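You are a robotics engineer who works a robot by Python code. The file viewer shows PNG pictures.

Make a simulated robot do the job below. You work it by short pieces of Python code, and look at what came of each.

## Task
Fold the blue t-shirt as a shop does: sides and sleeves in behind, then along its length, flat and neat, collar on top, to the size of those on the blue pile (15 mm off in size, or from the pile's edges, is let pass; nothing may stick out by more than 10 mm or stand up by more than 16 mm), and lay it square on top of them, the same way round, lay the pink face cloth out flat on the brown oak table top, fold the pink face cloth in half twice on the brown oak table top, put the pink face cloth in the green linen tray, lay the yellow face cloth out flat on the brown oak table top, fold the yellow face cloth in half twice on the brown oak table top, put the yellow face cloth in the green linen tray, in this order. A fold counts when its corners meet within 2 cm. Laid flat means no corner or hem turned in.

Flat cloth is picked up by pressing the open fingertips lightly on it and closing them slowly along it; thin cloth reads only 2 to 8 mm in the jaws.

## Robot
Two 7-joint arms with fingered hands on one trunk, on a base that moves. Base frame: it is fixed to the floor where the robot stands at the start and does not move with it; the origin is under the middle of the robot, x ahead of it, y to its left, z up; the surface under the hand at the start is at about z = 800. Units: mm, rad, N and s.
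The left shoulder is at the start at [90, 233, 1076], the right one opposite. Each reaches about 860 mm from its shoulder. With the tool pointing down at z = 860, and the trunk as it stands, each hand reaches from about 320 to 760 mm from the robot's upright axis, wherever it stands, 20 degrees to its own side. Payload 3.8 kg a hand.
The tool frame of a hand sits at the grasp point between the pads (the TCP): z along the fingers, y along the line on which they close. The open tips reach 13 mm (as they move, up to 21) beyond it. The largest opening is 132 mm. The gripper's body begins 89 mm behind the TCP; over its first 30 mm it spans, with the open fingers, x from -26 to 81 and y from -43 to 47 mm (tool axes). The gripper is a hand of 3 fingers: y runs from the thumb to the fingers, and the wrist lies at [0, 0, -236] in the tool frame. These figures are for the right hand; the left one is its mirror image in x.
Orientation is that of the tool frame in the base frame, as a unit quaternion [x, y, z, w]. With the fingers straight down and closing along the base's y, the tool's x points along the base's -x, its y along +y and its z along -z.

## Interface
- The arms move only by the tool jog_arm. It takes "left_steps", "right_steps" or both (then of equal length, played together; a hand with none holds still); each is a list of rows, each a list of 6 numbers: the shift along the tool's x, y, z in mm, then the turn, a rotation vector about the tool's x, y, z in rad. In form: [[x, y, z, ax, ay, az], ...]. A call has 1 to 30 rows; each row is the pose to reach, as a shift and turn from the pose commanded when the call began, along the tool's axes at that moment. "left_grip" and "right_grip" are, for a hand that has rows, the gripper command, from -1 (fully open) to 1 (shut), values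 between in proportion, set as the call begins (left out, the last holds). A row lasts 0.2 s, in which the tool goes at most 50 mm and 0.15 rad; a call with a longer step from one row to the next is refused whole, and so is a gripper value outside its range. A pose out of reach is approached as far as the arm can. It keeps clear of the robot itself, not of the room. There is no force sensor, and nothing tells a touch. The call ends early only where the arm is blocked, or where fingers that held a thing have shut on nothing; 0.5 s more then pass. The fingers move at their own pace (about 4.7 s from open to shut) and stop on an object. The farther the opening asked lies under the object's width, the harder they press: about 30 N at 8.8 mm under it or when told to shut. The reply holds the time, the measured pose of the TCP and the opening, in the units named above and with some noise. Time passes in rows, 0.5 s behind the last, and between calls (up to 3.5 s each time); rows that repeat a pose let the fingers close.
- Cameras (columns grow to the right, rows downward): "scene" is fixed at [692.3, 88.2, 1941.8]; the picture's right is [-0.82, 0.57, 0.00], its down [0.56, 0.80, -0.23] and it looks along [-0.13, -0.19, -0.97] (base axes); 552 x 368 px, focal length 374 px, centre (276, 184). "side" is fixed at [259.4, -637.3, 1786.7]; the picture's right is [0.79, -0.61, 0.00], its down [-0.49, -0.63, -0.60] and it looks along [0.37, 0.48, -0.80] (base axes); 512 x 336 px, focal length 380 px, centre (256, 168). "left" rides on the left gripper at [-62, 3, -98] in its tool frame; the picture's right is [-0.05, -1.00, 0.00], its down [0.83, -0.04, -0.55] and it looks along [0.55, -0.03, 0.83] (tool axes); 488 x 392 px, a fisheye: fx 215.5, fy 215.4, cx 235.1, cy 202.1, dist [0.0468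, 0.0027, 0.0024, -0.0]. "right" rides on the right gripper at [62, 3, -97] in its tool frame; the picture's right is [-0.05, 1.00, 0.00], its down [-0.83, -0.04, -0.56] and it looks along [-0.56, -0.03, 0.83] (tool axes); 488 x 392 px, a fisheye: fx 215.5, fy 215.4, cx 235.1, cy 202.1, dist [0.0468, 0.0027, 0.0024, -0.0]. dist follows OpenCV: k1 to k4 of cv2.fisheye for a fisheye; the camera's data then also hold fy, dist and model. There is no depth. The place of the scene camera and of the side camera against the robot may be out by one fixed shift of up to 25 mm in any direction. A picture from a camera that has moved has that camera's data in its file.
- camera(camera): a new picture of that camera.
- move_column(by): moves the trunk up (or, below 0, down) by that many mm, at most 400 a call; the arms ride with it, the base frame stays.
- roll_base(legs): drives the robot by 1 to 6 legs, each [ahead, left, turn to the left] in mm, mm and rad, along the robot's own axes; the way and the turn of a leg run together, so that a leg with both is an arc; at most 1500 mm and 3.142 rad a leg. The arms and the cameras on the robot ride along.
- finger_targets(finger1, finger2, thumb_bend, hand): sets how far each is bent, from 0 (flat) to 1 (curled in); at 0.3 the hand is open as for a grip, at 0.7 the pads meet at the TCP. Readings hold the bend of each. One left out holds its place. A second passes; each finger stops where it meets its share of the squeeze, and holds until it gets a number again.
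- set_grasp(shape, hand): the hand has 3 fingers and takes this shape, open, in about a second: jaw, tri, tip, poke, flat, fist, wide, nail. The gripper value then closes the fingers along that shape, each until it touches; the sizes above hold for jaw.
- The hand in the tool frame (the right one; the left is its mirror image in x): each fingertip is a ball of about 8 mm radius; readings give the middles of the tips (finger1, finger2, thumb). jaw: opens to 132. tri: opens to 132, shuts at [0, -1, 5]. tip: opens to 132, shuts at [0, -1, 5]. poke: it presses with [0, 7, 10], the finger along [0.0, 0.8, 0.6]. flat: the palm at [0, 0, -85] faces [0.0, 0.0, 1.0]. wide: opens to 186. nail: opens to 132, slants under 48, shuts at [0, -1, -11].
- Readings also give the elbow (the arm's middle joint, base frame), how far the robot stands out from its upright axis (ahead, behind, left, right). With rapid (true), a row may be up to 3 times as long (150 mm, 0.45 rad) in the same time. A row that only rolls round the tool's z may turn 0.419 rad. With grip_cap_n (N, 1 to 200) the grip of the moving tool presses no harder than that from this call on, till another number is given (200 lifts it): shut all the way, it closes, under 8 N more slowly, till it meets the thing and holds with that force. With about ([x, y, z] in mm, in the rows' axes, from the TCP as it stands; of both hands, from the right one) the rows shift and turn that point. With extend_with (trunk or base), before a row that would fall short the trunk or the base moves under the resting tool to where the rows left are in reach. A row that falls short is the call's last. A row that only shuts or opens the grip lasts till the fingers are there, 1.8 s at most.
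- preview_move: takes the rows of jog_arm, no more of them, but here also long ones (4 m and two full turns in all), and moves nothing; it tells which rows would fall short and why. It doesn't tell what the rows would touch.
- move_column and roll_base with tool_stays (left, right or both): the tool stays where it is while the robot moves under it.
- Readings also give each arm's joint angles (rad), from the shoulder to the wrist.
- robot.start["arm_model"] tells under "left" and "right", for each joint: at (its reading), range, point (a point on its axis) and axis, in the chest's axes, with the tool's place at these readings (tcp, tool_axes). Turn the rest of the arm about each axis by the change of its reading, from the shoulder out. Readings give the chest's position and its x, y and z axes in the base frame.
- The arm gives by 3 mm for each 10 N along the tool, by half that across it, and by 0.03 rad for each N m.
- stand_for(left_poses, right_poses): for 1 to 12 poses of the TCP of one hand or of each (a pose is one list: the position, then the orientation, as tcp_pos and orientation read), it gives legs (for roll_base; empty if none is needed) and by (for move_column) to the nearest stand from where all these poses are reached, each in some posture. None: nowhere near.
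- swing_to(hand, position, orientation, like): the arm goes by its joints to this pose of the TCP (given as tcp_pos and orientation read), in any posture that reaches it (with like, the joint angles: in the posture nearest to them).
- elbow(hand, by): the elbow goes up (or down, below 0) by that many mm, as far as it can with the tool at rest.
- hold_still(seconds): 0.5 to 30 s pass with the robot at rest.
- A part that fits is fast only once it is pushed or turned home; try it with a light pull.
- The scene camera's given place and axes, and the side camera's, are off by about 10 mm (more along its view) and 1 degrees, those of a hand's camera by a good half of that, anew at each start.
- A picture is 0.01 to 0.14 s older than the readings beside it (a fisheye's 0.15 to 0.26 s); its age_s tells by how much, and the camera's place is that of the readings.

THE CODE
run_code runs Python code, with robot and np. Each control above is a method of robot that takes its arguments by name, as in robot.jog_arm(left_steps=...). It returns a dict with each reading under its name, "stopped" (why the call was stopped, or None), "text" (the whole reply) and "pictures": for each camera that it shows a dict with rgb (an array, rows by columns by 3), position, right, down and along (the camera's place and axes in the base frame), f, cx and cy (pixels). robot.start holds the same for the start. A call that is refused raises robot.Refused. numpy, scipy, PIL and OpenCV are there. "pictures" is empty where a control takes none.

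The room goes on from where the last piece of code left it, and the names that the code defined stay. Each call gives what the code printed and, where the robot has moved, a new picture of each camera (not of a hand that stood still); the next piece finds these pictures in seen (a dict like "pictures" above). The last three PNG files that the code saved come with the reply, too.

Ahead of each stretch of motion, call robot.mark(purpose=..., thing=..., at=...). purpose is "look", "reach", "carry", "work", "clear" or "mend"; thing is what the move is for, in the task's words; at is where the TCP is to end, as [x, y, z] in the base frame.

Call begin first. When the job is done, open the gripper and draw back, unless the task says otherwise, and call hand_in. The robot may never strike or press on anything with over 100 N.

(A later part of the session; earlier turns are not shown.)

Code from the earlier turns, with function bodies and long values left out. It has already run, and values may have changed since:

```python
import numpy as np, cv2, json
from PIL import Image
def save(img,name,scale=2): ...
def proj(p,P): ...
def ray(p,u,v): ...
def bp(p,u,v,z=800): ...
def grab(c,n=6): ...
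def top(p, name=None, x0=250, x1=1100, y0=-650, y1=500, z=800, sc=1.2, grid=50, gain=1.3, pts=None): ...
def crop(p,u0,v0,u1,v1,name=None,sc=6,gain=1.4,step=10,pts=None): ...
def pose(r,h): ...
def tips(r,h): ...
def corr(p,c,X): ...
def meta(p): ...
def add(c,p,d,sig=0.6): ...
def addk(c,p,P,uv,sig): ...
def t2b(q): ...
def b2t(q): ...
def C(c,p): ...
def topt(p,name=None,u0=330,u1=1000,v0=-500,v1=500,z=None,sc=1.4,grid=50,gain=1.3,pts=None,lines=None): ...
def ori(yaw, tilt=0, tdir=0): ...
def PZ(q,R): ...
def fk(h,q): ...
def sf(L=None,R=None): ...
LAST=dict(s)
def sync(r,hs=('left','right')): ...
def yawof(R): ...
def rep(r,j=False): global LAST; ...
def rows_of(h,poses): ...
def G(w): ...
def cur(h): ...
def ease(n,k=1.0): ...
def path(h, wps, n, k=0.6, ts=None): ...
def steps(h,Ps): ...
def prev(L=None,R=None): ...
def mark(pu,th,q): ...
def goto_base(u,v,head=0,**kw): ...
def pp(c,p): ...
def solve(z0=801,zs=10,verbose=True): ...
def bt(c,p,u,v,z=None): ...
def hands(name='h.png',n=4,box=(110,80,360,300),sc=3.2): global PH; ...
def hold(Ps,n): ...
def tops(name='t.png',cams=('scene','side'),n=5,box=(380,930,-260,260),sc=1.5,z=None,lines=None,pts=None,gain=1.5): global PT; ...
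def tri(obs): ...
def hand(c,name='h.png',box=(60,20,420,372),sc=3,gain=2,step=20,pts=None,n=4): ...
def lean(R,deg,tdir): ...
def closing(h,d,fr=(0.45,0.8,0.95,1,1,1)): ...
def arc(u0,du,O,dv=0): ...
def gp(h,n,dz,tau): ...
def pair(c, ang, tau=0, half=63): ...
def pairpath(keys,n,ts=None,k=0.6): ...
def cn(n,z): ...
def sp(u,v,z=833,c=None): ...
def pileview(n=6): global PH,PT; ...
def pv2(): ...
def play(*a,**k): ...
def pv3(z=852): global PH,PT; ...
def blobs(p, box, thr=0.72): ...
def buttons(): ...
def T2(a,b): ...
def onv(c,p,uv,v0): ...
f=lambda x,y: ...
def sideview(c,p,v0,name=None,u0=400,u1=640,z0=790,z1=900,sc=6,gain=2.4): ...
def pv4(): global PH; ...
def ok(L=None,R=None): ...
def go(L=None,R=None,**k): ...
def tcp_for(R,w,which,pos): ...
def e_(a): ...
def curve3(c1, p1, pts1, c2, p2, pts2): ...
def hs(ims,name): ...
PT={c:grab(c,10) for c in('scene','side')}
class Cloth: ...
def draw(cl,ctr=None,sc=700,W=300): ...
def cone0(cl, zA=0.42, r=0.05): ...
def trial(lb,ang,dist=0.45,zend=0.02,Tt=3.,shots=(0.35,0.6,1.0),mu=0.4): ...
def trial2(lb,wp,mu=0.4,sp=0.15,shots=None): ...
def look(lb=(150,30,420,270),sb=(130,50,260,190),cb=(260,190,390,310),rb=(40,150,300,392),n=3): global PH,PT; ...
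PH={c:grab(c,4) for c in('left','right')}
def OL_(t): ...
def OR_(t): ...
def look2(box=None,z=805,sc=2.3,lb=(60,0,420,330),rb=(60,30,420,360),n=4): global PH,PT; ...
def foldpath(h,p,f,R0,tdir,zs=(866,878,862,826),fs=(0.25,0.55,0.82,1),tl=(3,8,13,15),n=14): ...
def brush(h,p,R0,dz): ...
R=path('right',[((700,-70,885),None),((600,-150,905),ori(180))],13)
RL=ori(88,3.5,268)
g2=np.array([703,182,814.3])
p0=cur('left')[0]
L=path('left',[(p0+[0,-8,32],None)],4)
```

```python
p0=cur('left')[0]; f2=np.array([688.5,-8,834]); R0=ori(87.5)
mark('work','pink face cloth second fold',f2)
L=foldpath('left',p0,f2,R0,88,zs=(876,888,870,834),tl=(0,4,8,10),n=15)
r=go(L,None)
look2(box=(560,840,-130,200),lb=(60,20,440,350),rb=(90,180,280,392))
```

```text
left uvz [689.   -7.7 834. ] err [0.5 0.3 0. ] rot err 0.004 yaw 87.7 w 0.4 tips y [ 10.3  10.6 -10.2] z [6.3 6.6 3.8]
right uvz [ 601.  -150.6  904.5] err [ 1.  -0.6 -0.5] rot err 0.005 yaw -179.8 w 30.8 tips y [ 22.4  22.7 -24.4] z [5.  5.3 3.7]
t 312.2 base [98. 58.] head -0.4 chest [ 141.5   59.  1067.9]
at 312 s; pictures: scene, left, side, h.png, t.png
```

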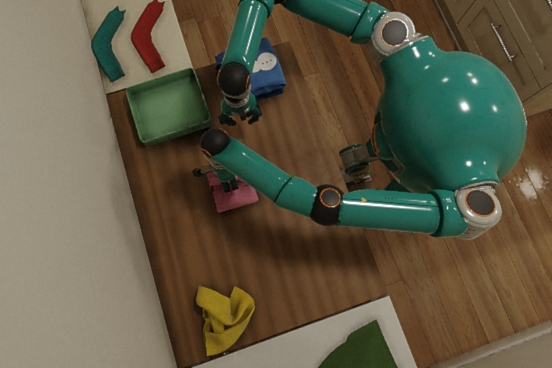

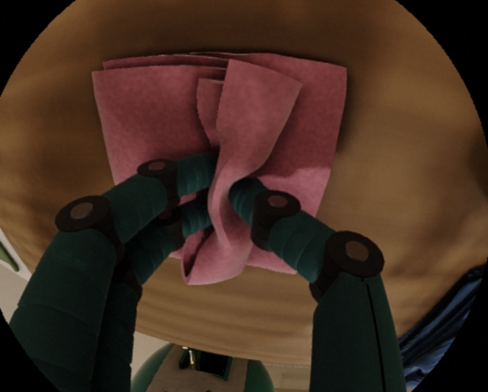

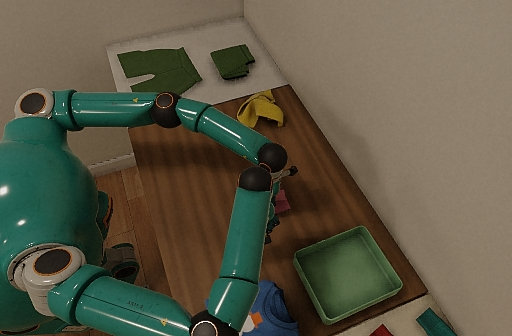

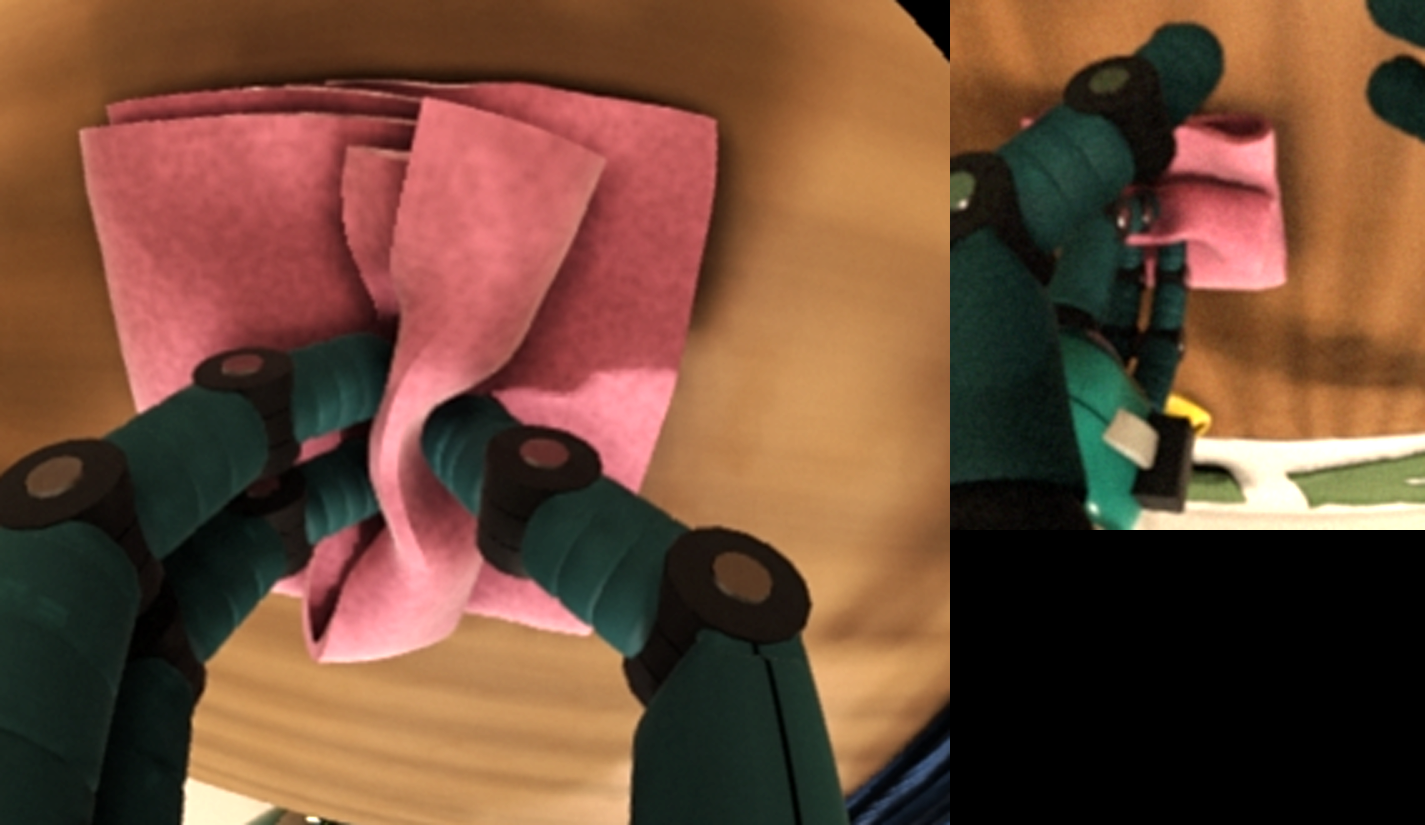

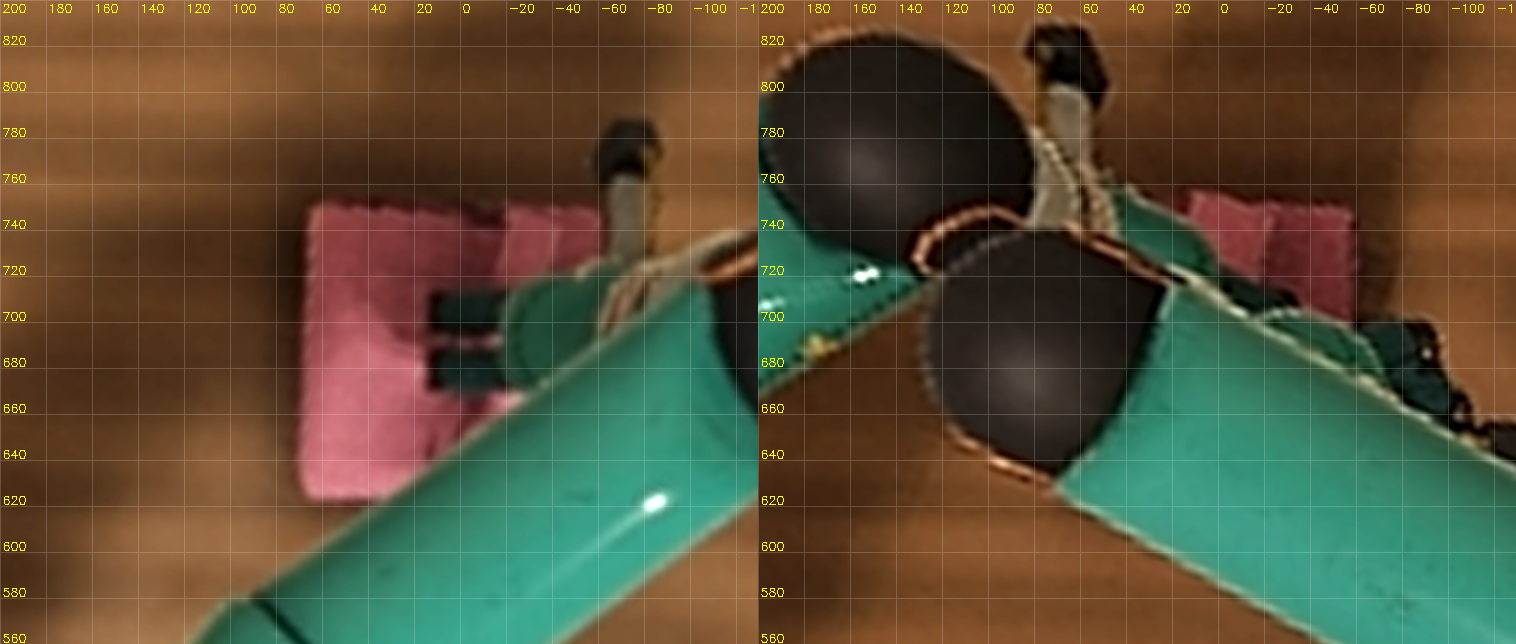

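```python
p0,R1=cur('left'); d=e_(267.5)
L=path('left',[(p0+7*d+[0,0,-1],None)],3)
r=go(L,None,quiet=True)
p0,R1=cur('left'); F0=p0+b2t(R1.apply([0,10.5,6])); print(F0)
L=[]
for i in range(9):
    w=min(4+5.4*(i+1),48); Rk=lean(R0,10-32*min((i+1)/7,1),88)
    L.append((tcp_for(Rk,w,'fingers',F0+[0,0,1]+d*max(0,i-4)*2.5),Rk))
r=go(L,None,wl=48)
hand('left','a.png',box=(60,20,440,350),sc=2.6,gain=1.7,step=0)
```

```text
[688.7  -3.6 828.9]
left uvz [687.5 -41.5 845.6] err [ 0.5 -0.1 -0.9] rot err 0.006 yaw 87.7 w 48.8 tips y [ 31.9  33.3 -33.4] z [5.  5.3 3.7]
right uvz [ 601.1 -150.6  904.5] err [ 1.1 -0.6 -0.5] rot err 0.005 yaw -179.8 w 30.8 tips y [ 22.4  22.7 -24.4] z [5.  5.3 3.7]
t 315.3 base [98. 58.] head -0.4 chest [ 141.6   59.1 1067.8]
at 315 s; pictures: scene, left, side, a.png
```

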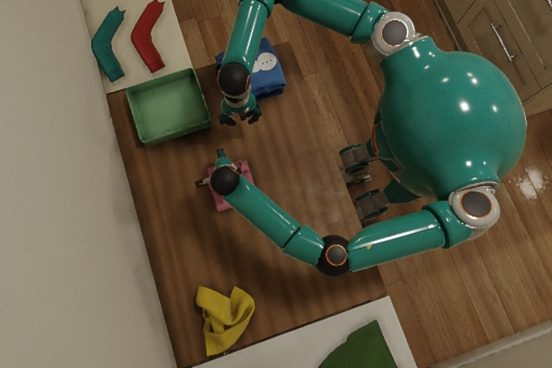

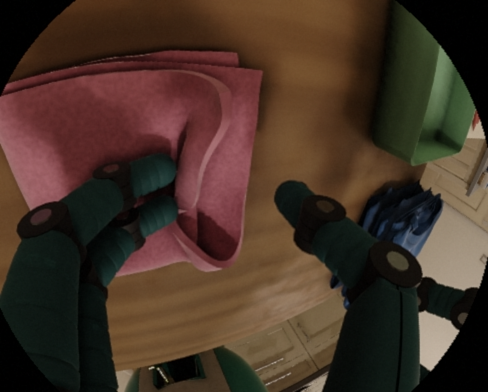

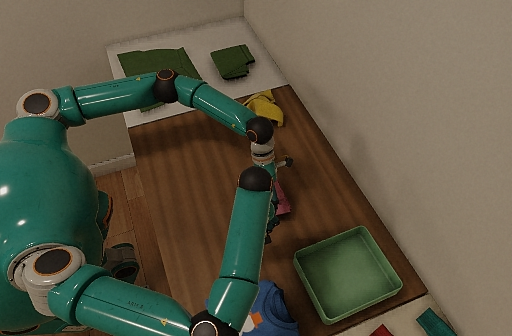

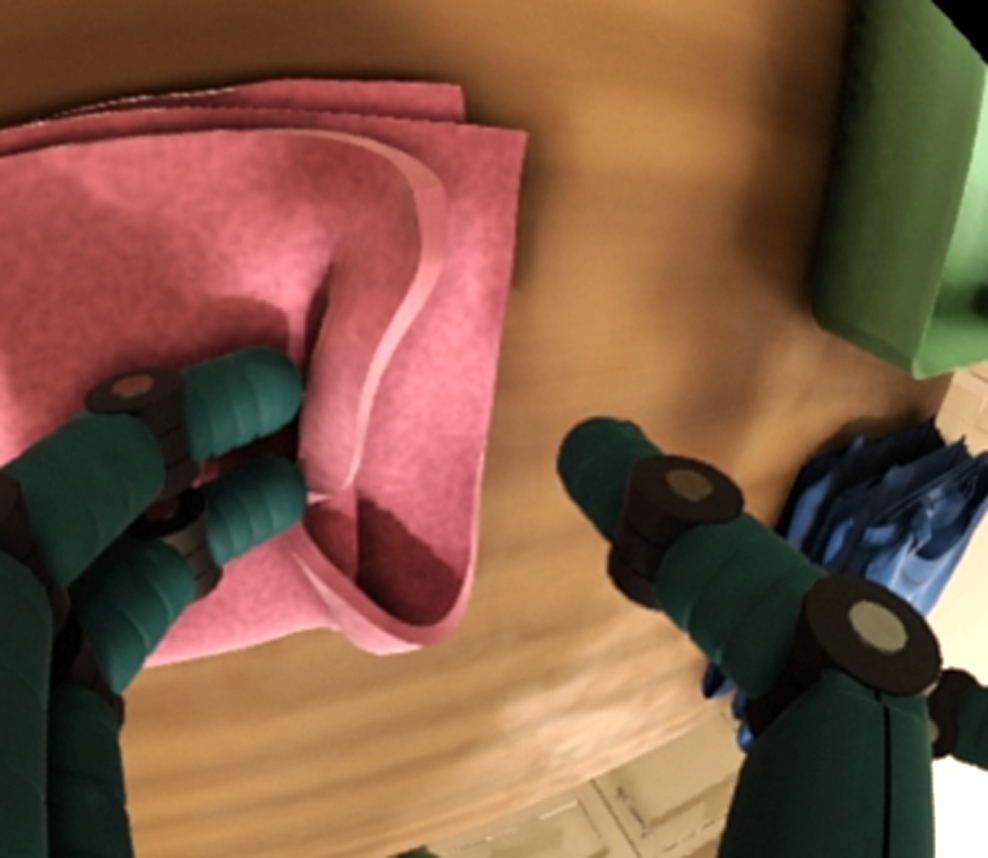

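```python
p0,R1=cur('left')
L=path('left',[(p0+12*d+[0,0,3],None),(p0+38*d+[0,0,4],None),(p0+44*d+[0,0,22],lean(R0,-14,88)),(p0+22*d+[0,0,48],R0)],12,k=0.3)
mark('work','pink face cloth hem',L[-1][0])
r=go(L,None)
look2(box=(560,840,-130,200),lb=(40,20,420,350),rb=(90,180,280,392))
Image.fromarray(topt(C('left',PH['left']),None,600,790,-100,100,z=815,sc=4.5,grid=10,gain=1.7)).save('a.png')
```

```text
left uvz [686.8 -63.2 894. ] err [ 0.7  0.2 -0.5] rot err 0.003 yaw 87.6 w 48.3 tips y [ 31.9  32.2 -33.4] z [5.  4.3 3.7]
right uvz [ 601.  -150.7  904.4] err [ 1.  -0.7 -0.6] rot err 0.005 yaw -179.8 w 30.8 tips y [ 22.4  22.7 -24.4] z [5.  5.3 3.7]
t 318.1 base [97.9 57.9] head -0.4 chest [ 141.7   58.9 1067.8]
at 318 s; pictures: scene, left, side, h.png, t.png, a.png
```

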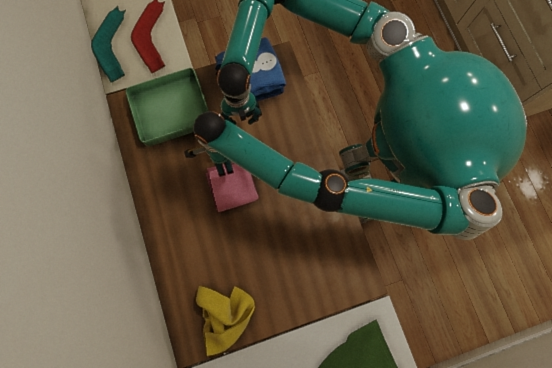

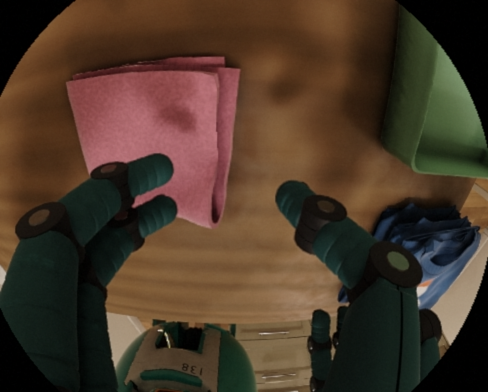

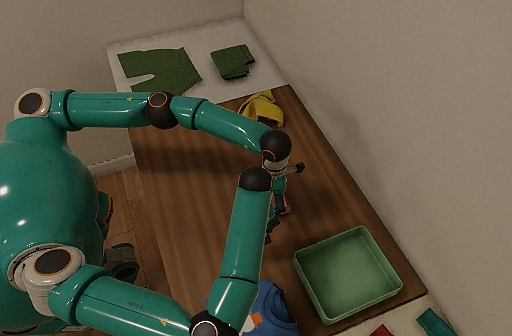

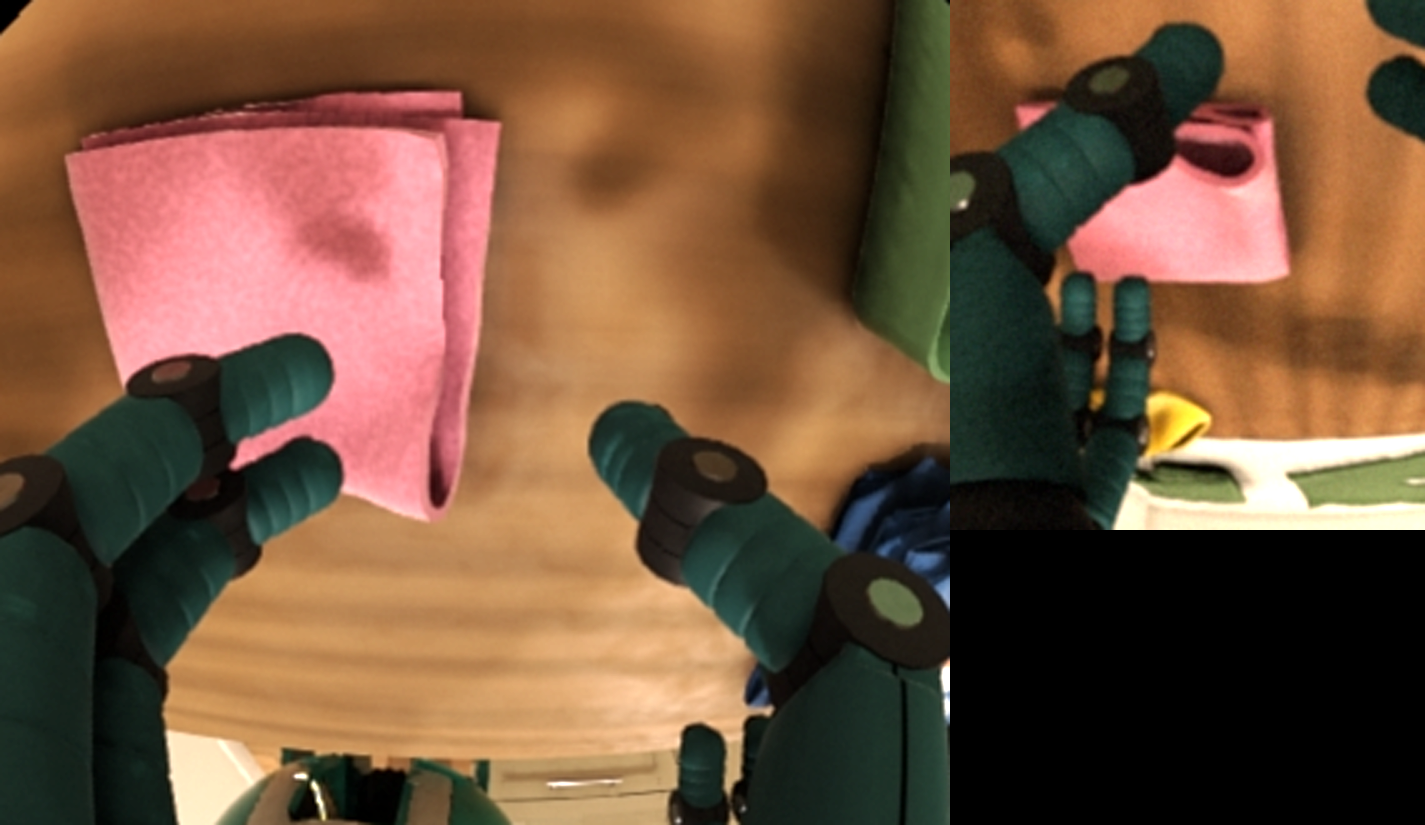

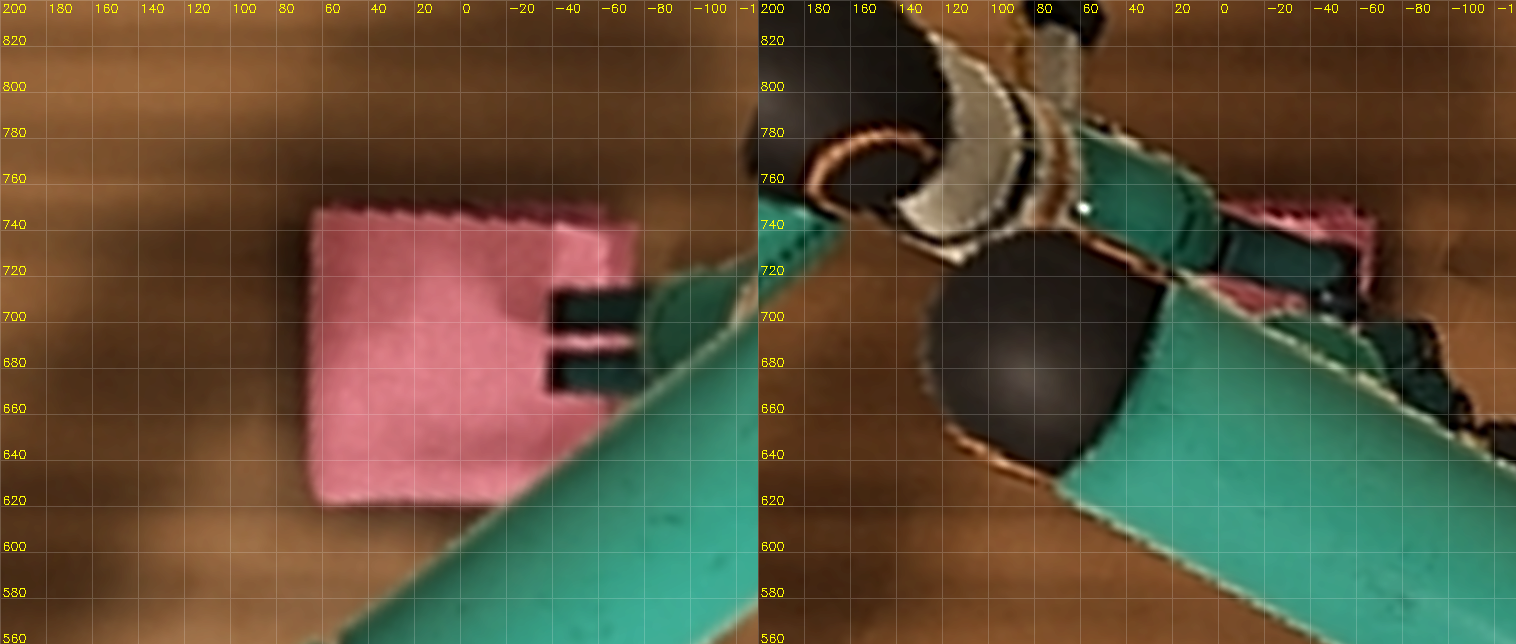

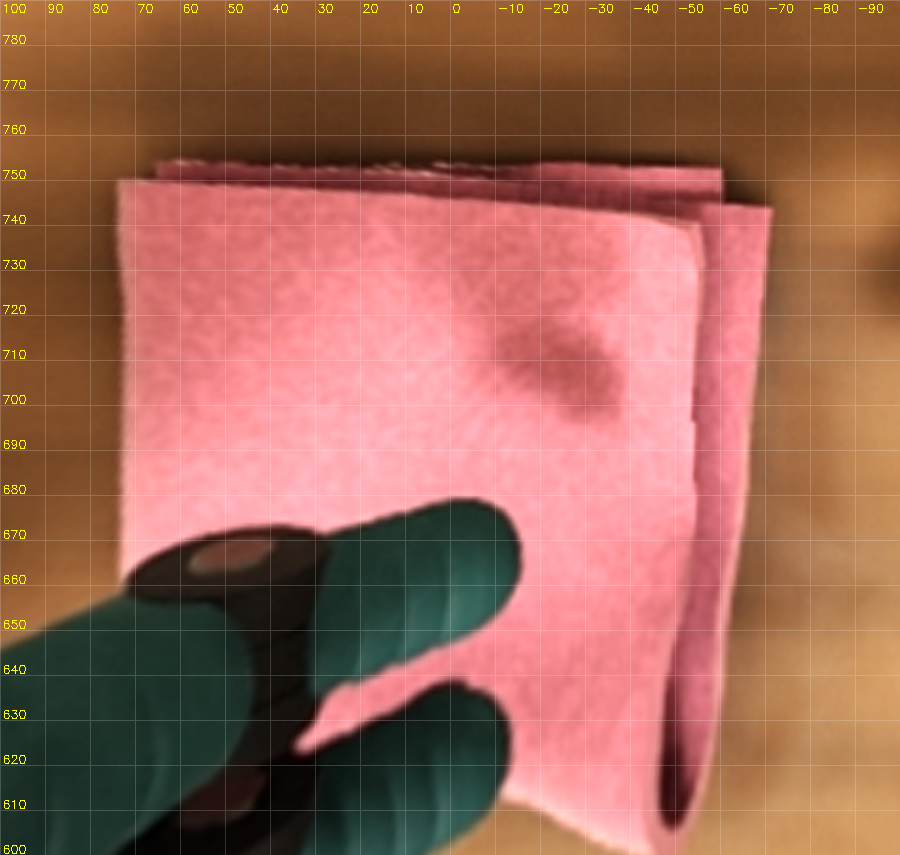

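```python
look2(box=(560,960,-440,140),z=812,sc=1.7,lb=(60,0,460,392),rb=(0,0,420,392))
topt(C('scene',PT['scene']),'all.png',330,1000,-520,520,z=805,sc=1.3,gain=1.5)
print(cur('left')[0],cur('right')[0])
print({k:LAST[k] for k in LAST if k not in('pictures','text')})
```

```text
[686.  -63.4 894.5] [ 600. -150.  905.]
{'stopped': None, 't': 318.1, 'left_tcp_pos': [643.2, -248.9, 894.0], 'left_orientation': [0.159, 0.987, 0.0, 0.001], 'left_grip_width': 48.3, 'left_shape': 'tri', 'left_bend': [0.55, 0.55, 0.55], 'left_fingertips': [[-11.8, 31.9, 5.0], [11.9, 32.2, 4.3], [0.5, -33.4, 3.7]], 'left_joint angles': [2.246, 0.133, -1.426, 0.553, -1.381, 1.6, -0.71], 'left_elbow': [503.2, 15.0, 1116.0], 'right_tcp_pos': [536.7, -309.6, 904.4], 'right_orientation': [-0.604, 0.797, 0.0, 0.002], 'right_grip_width': 30.8, 'right_shape': 'jaw', 'right_bend': [0.61, 0.61, 0.61], 'right_fingertips': [[11.5, 22.4, 5.0], [-12.0, 22.7, 5.3], [0.3, -24.4, 3.7]], 'right_joint angles': [1.848, 1.243, -1.1, 1.852, 1.696, -1.676, -2.103], 'right_elbow': [302.1, -494.1, 1105.0], "left joints allow a turn about the tool's z of": [2.269, -3.665], 'trunk travel left (down, up)': [-368.0, 113.0], 'robot x, y, heading': [110.0, 28.9, -0.284], 'stands out': [670.0, 280.0, 310.0, 520.0], 'chest position': [152.4, 17.8, 1067.8], 'chest axes': [[0.8524, -0.249, -0.4598], [0.2805, 0.9599, 0.0001], [0.4413, -0.129, 0.888]]}
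at 318 s; pictures: t.png, all.png
```

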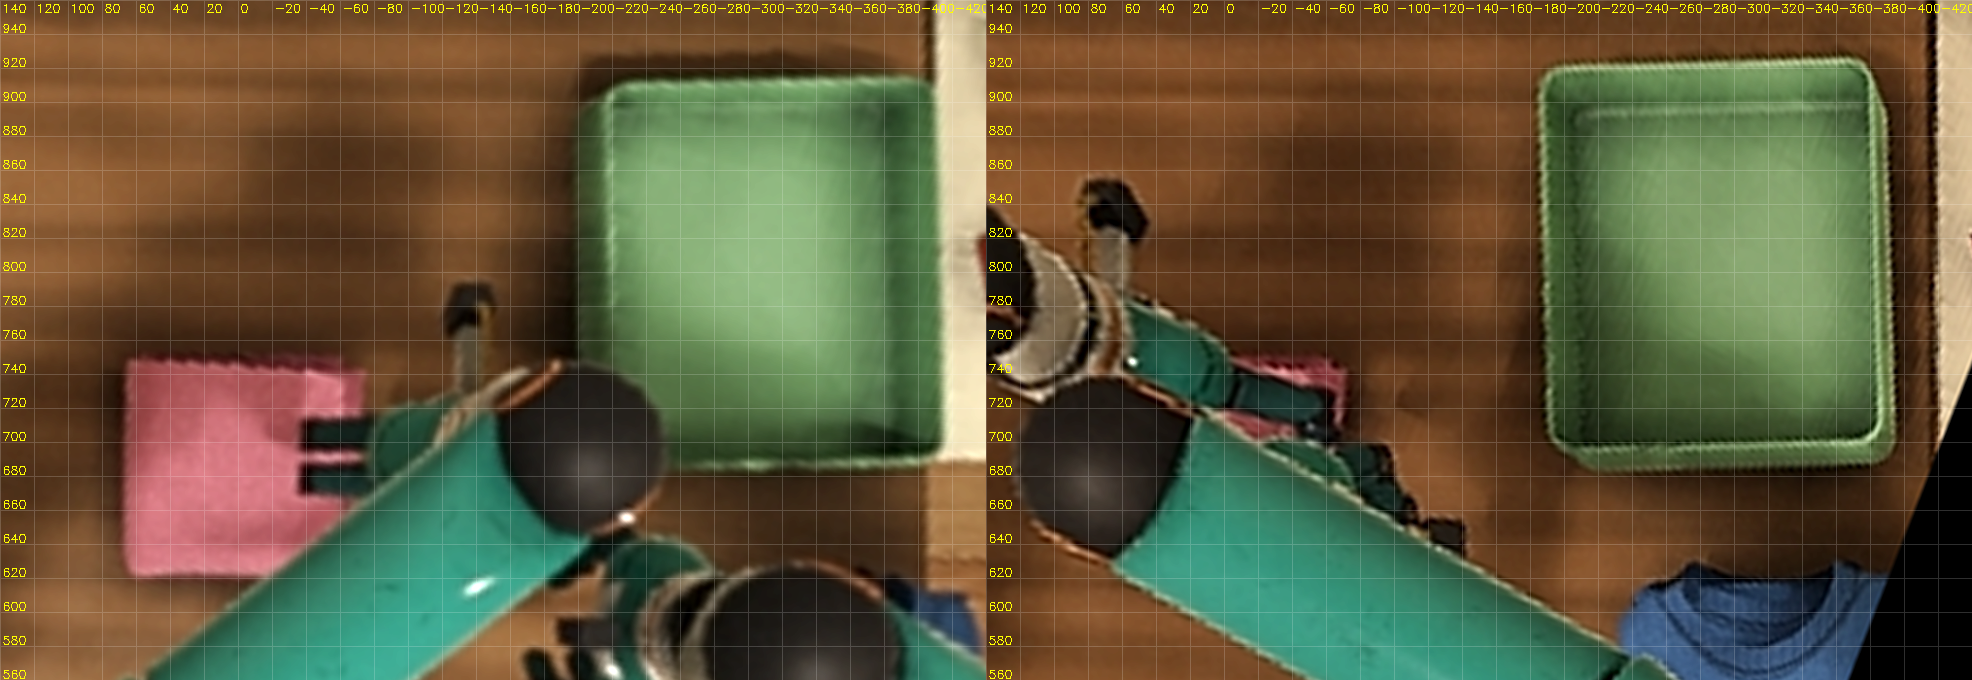

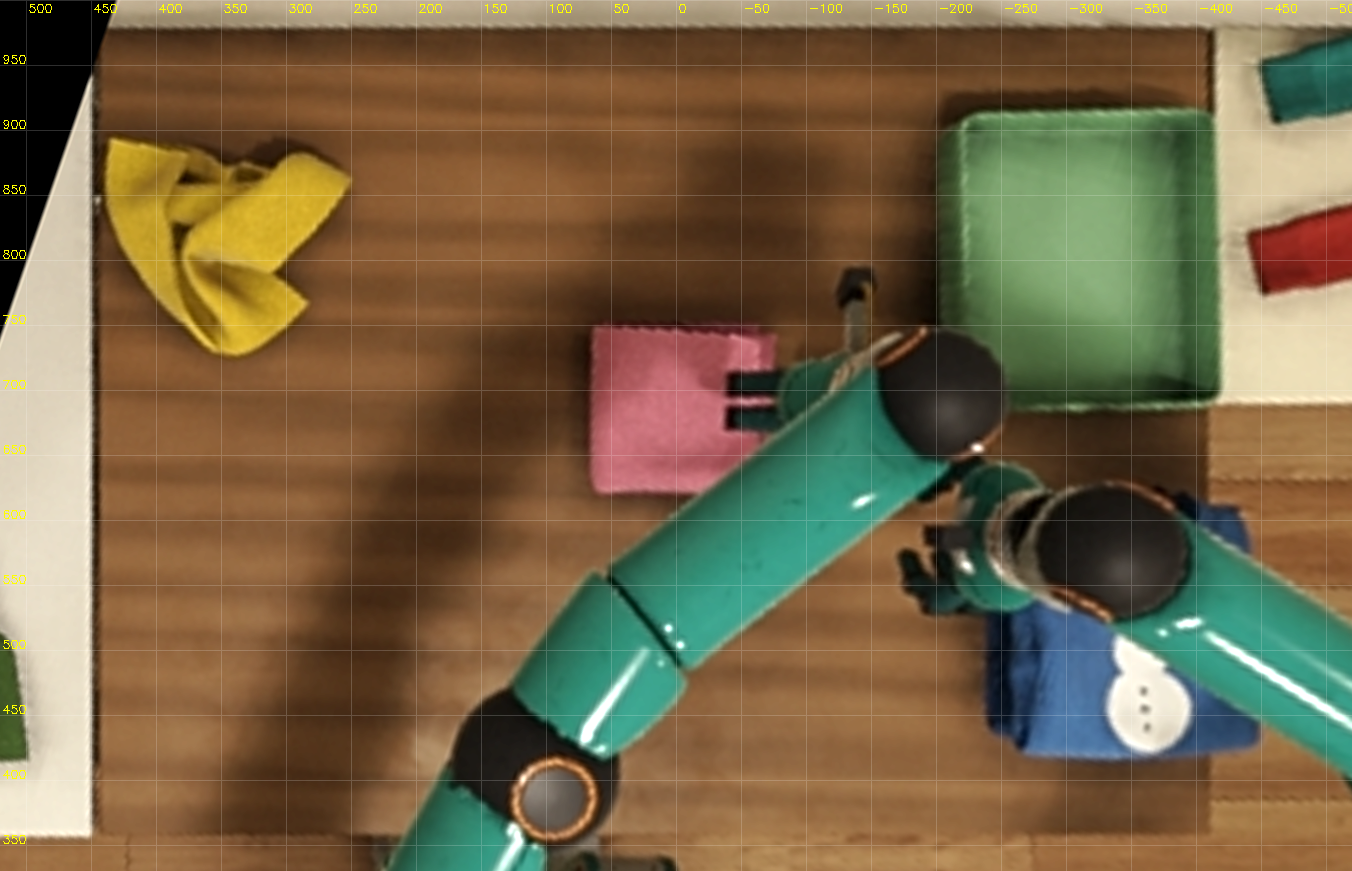

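View h.png

```text
The path h.png is not an absolute path, it should start with `/`. Maybe you meant /h.png?
```

```python
PH={c:grab(c,8) for c in('left','right')}
hs([crop(PH['left'],0,0,488,392,None,sc=2,gain=1.7,step=20),crop(PH['right'],0,0,488,392,None,sc=2,gain=2.1,step=20)],'h.png')
for c in('left','right'): print(c,b2t(PH[c]['position']))
```

```text
left [748.  -63.3 991.7]
right [ 597.1 -213.7 1001.4]
at 318 s; pictures: h.png
```

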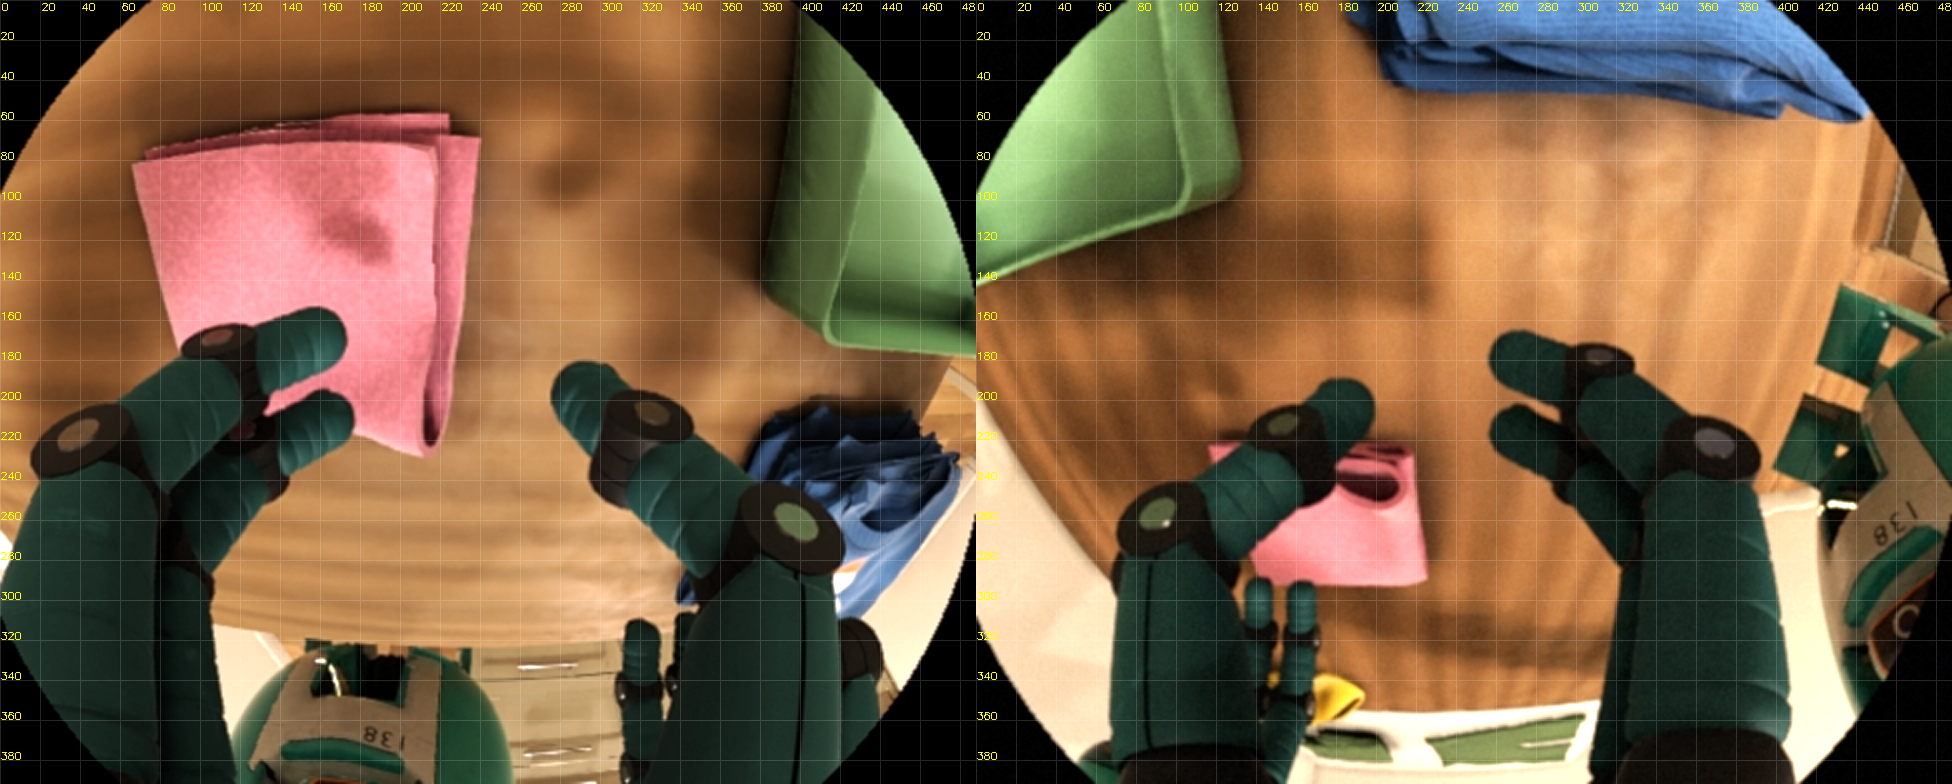

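```python
hs([crop(PH['left'],170,40,260,130,None,sc=10,gain=1.6,step=10),crop(PH['right'],105,200,235,290,None,sc=8,gain=2.1,step=10)],'h.png')
hs([crop(PT['side'],225,105,285,165,None,sc=14,gain=1.8,step=10),crop(PT['scene'],270,210,340,280,None,sc=12,gain=1.8,step=10)],'t.png')
for c in('scene','side'): print(proj(C(c,PT[c]),t2b([745,-60,815])))
```

```text
[207.3 172.8]
[289.9 207.8]
at 318 s; pictures: h.png, t.png
```

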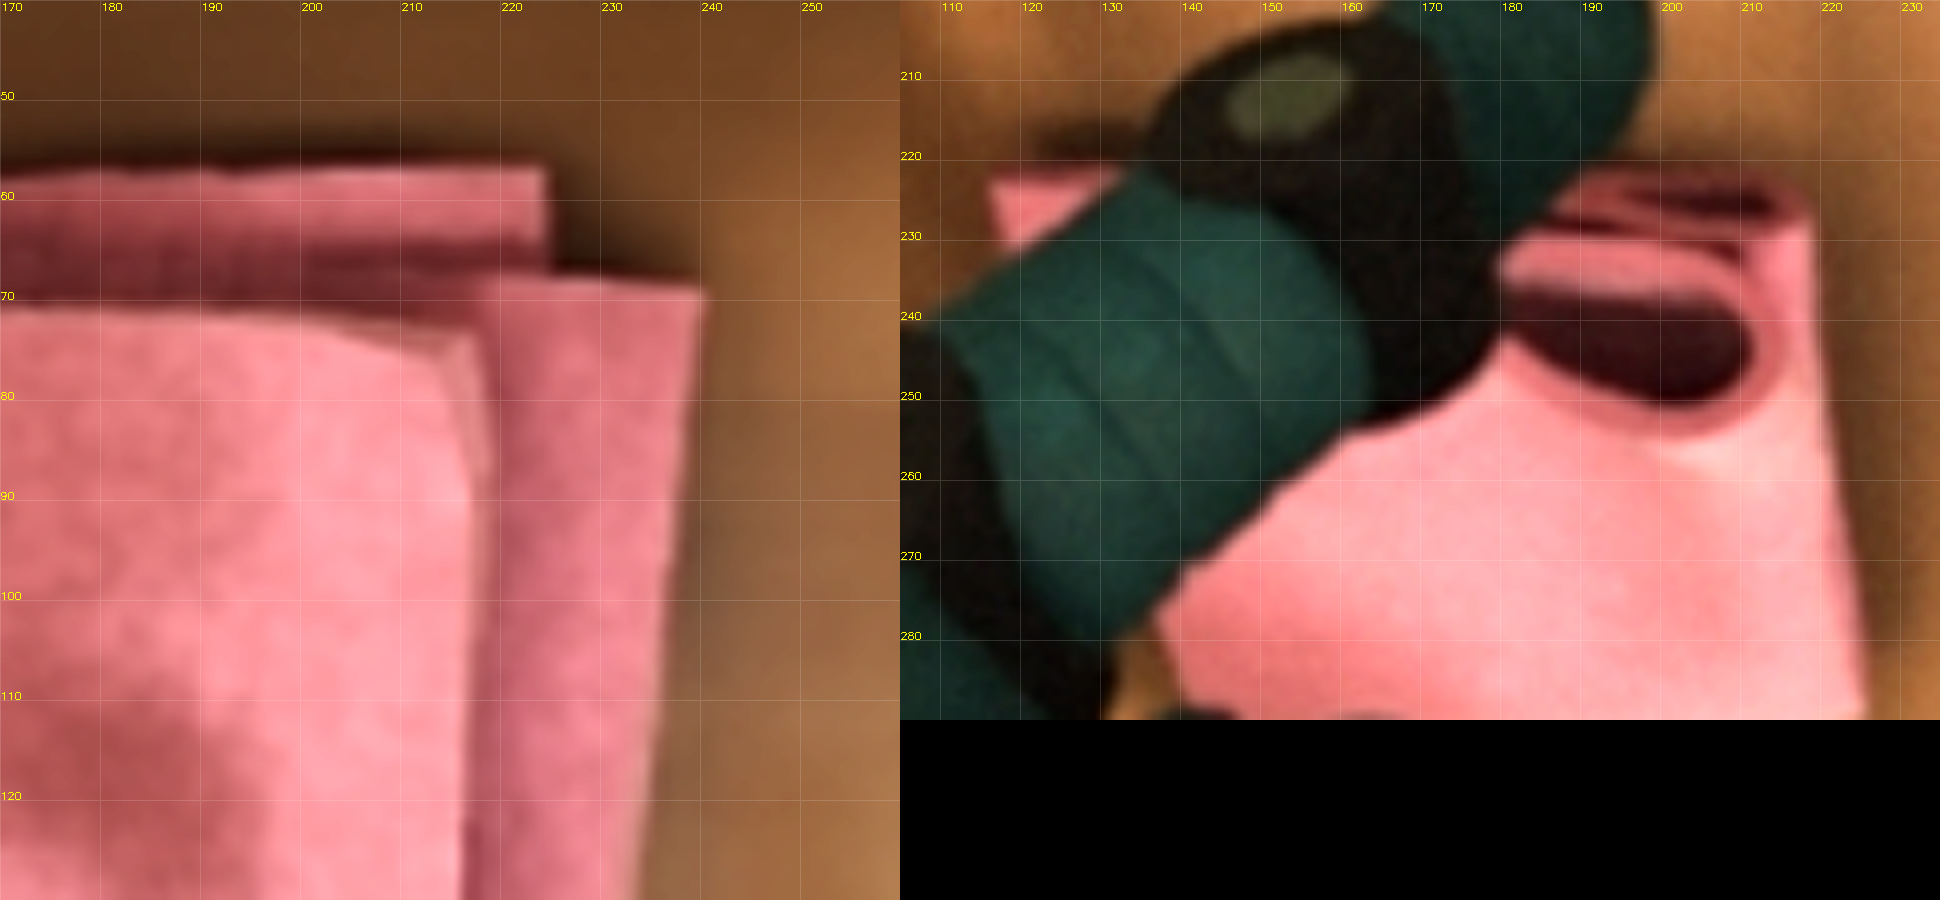

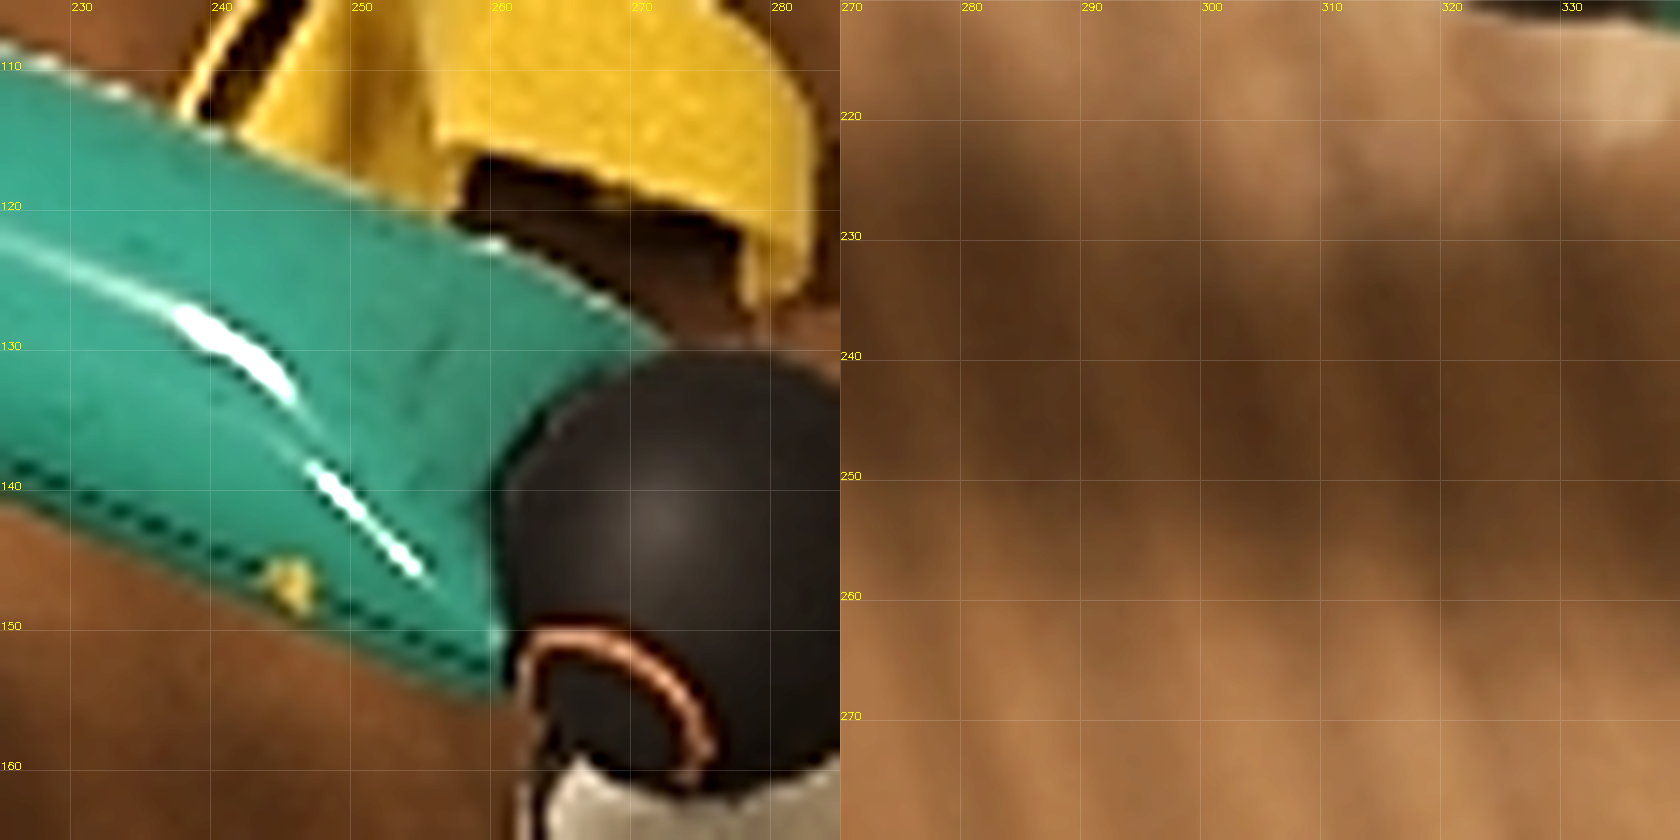

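```python
PT={c:grab(c,16) for c in('scene','side')}
hs([crop(PT['side'],260,180,310,230,None,sc=18,gain=1.6,step=5),crop(PT['scene'],190,155,245,210,None,sc=16,gain=1.6,step=5)],'t.png')
for nm,px in dict(A=(240.5,69.5),D=(224.5,57),B=(214,75),B2=(217.5,73)).items():
    print(nm,[bt('left',PH['left'],*px,z).round(1) for z in (805,815,825,835)])
print('A',T2((240.5,69.5),(116,222.5)))
```

```text
A [array([743.7, -71.8, 805. ]), array([743.5, -71.6, 815. ]), array([743.3, -71.5, 825. ]), array([743.1, -71.3, 835. ])]
D [array([753.2, -59.9, 805. ]), array([752.5, -60.4, 815. ]), array([751.7, -60.9, 825. ]), array([751. , -61.4, 835. ])]
B [array([739.5, -51.9, 805. ]), array([739.6, -52.9, 815. ]), array([739.6, -53.9, 825. ]), array([739.7, -54.8, 835. ])]
B2 [array([741. , -54.6, 805. ]), array([741. , -55.4, 815. ]), array([741. , -56.2, 825. ]), array([740.9, -57. , 835. ])]
A [743.4 -71.5 815.8]
at 318 s; pictures: t.png
```

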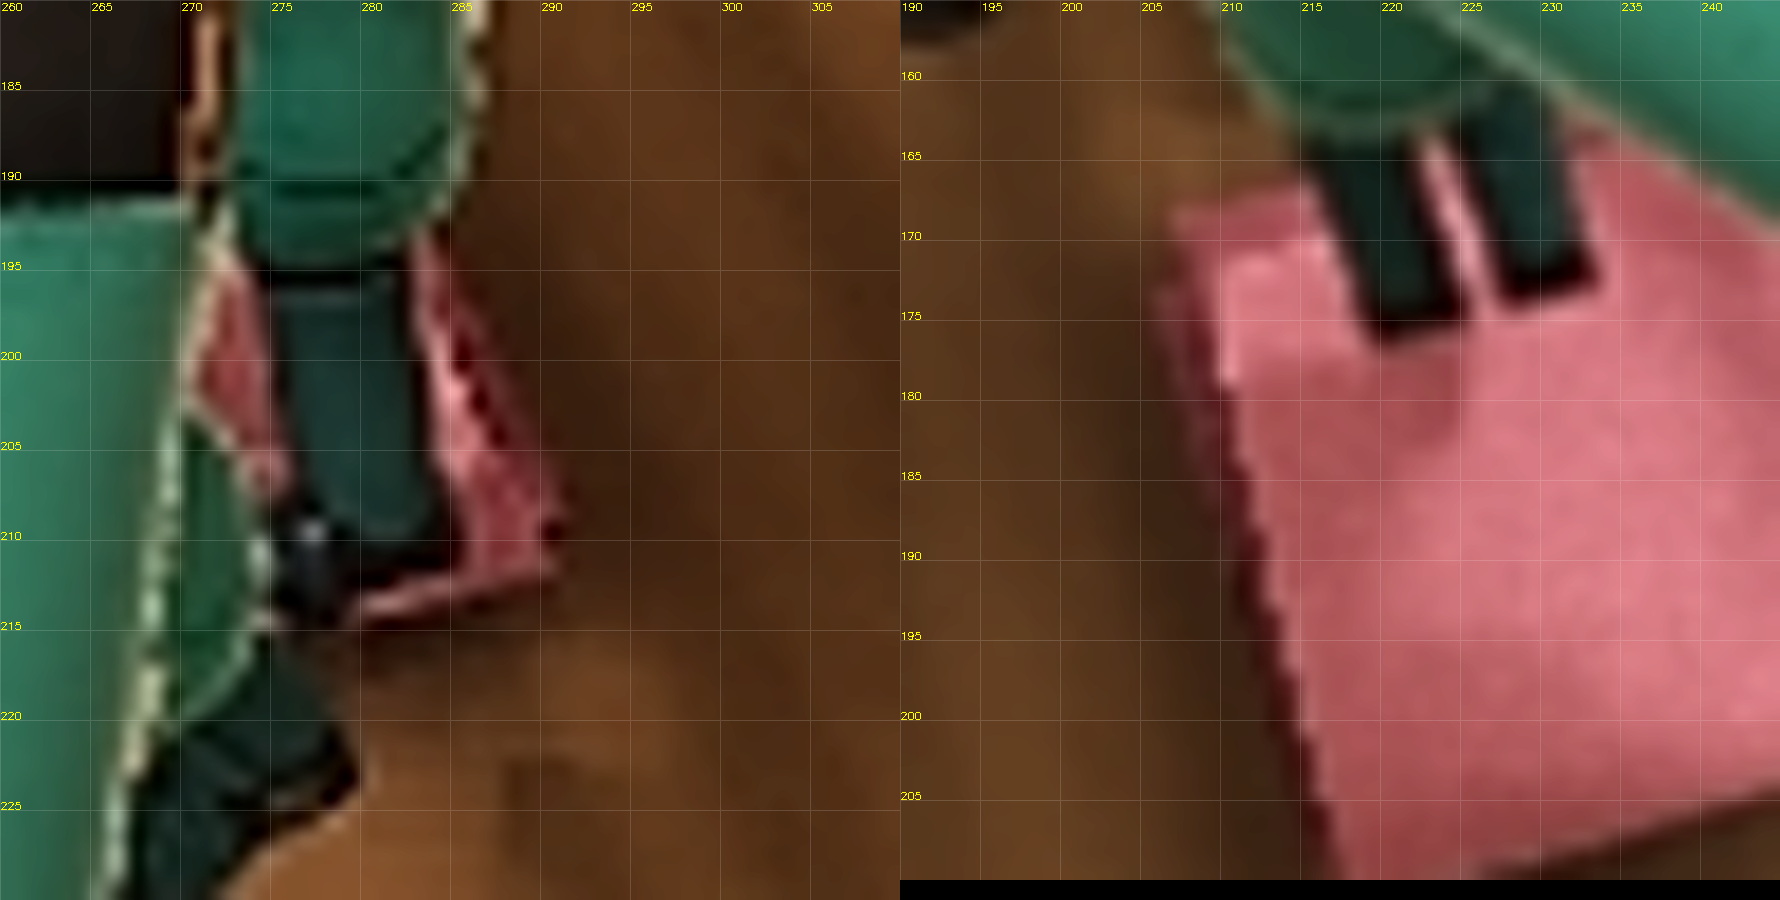

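```python
for z in (815,820,825,830,835,840):
    B=bt('left',PH['left'],215.5,74,z)
    print(z,B.round(1),proj(C('scene',PT['scene']),t2b(B)).round(1),proj(C('side',PT['side']),t2b(B)).round(1),proj(C('right',PH['right']),t2b(B)).round(1))
A=np.array([743.4,-71.5,815.8]);print('A',proj(C('scene',PT['scene']),t2b(A)).round(1),proj(C('side',PT['side']),t2b(A)).round(1))
D=np.array([753,-60,808]);print('D',proj(C('scene',PT['scene']),t2b(D)).round(1),proj(C('side',PT['side']),t2b(D)).round(1),proj(C('right',PH['right']),t2b(D)).round(1))
```

```text
815 [740.3 -54.  815. ] [209.4 174.1] [287.6 206.6] [123.3 233. ]
820 [740.3 -54.4 820. ] [209.1 173.6] [287.8 205.9] [121.6 235.4]
825 [740.3 -54.9 825. ] [208.8 173. ] [287.9 205.1] [119.9 237.9]
830 [740.3 -55.3 830. ] [208.5 172.5] [288.1 204.4] [118.2 240.5]
835 [740.3 -55.8 835. ] [208.1 171.9] [288.3 203.6] [116.5 243.1]
840 [740.3 -56.2 840. ] [207.8 171.4] [288.5 202.8] [114.7 245.8]
A [206.7 169.1] [291. 211.]
D [205.2 174.2] [292.2 208.1] [115.3 225.8]
at 318 s; pictures: none, as the robot has not moved
```

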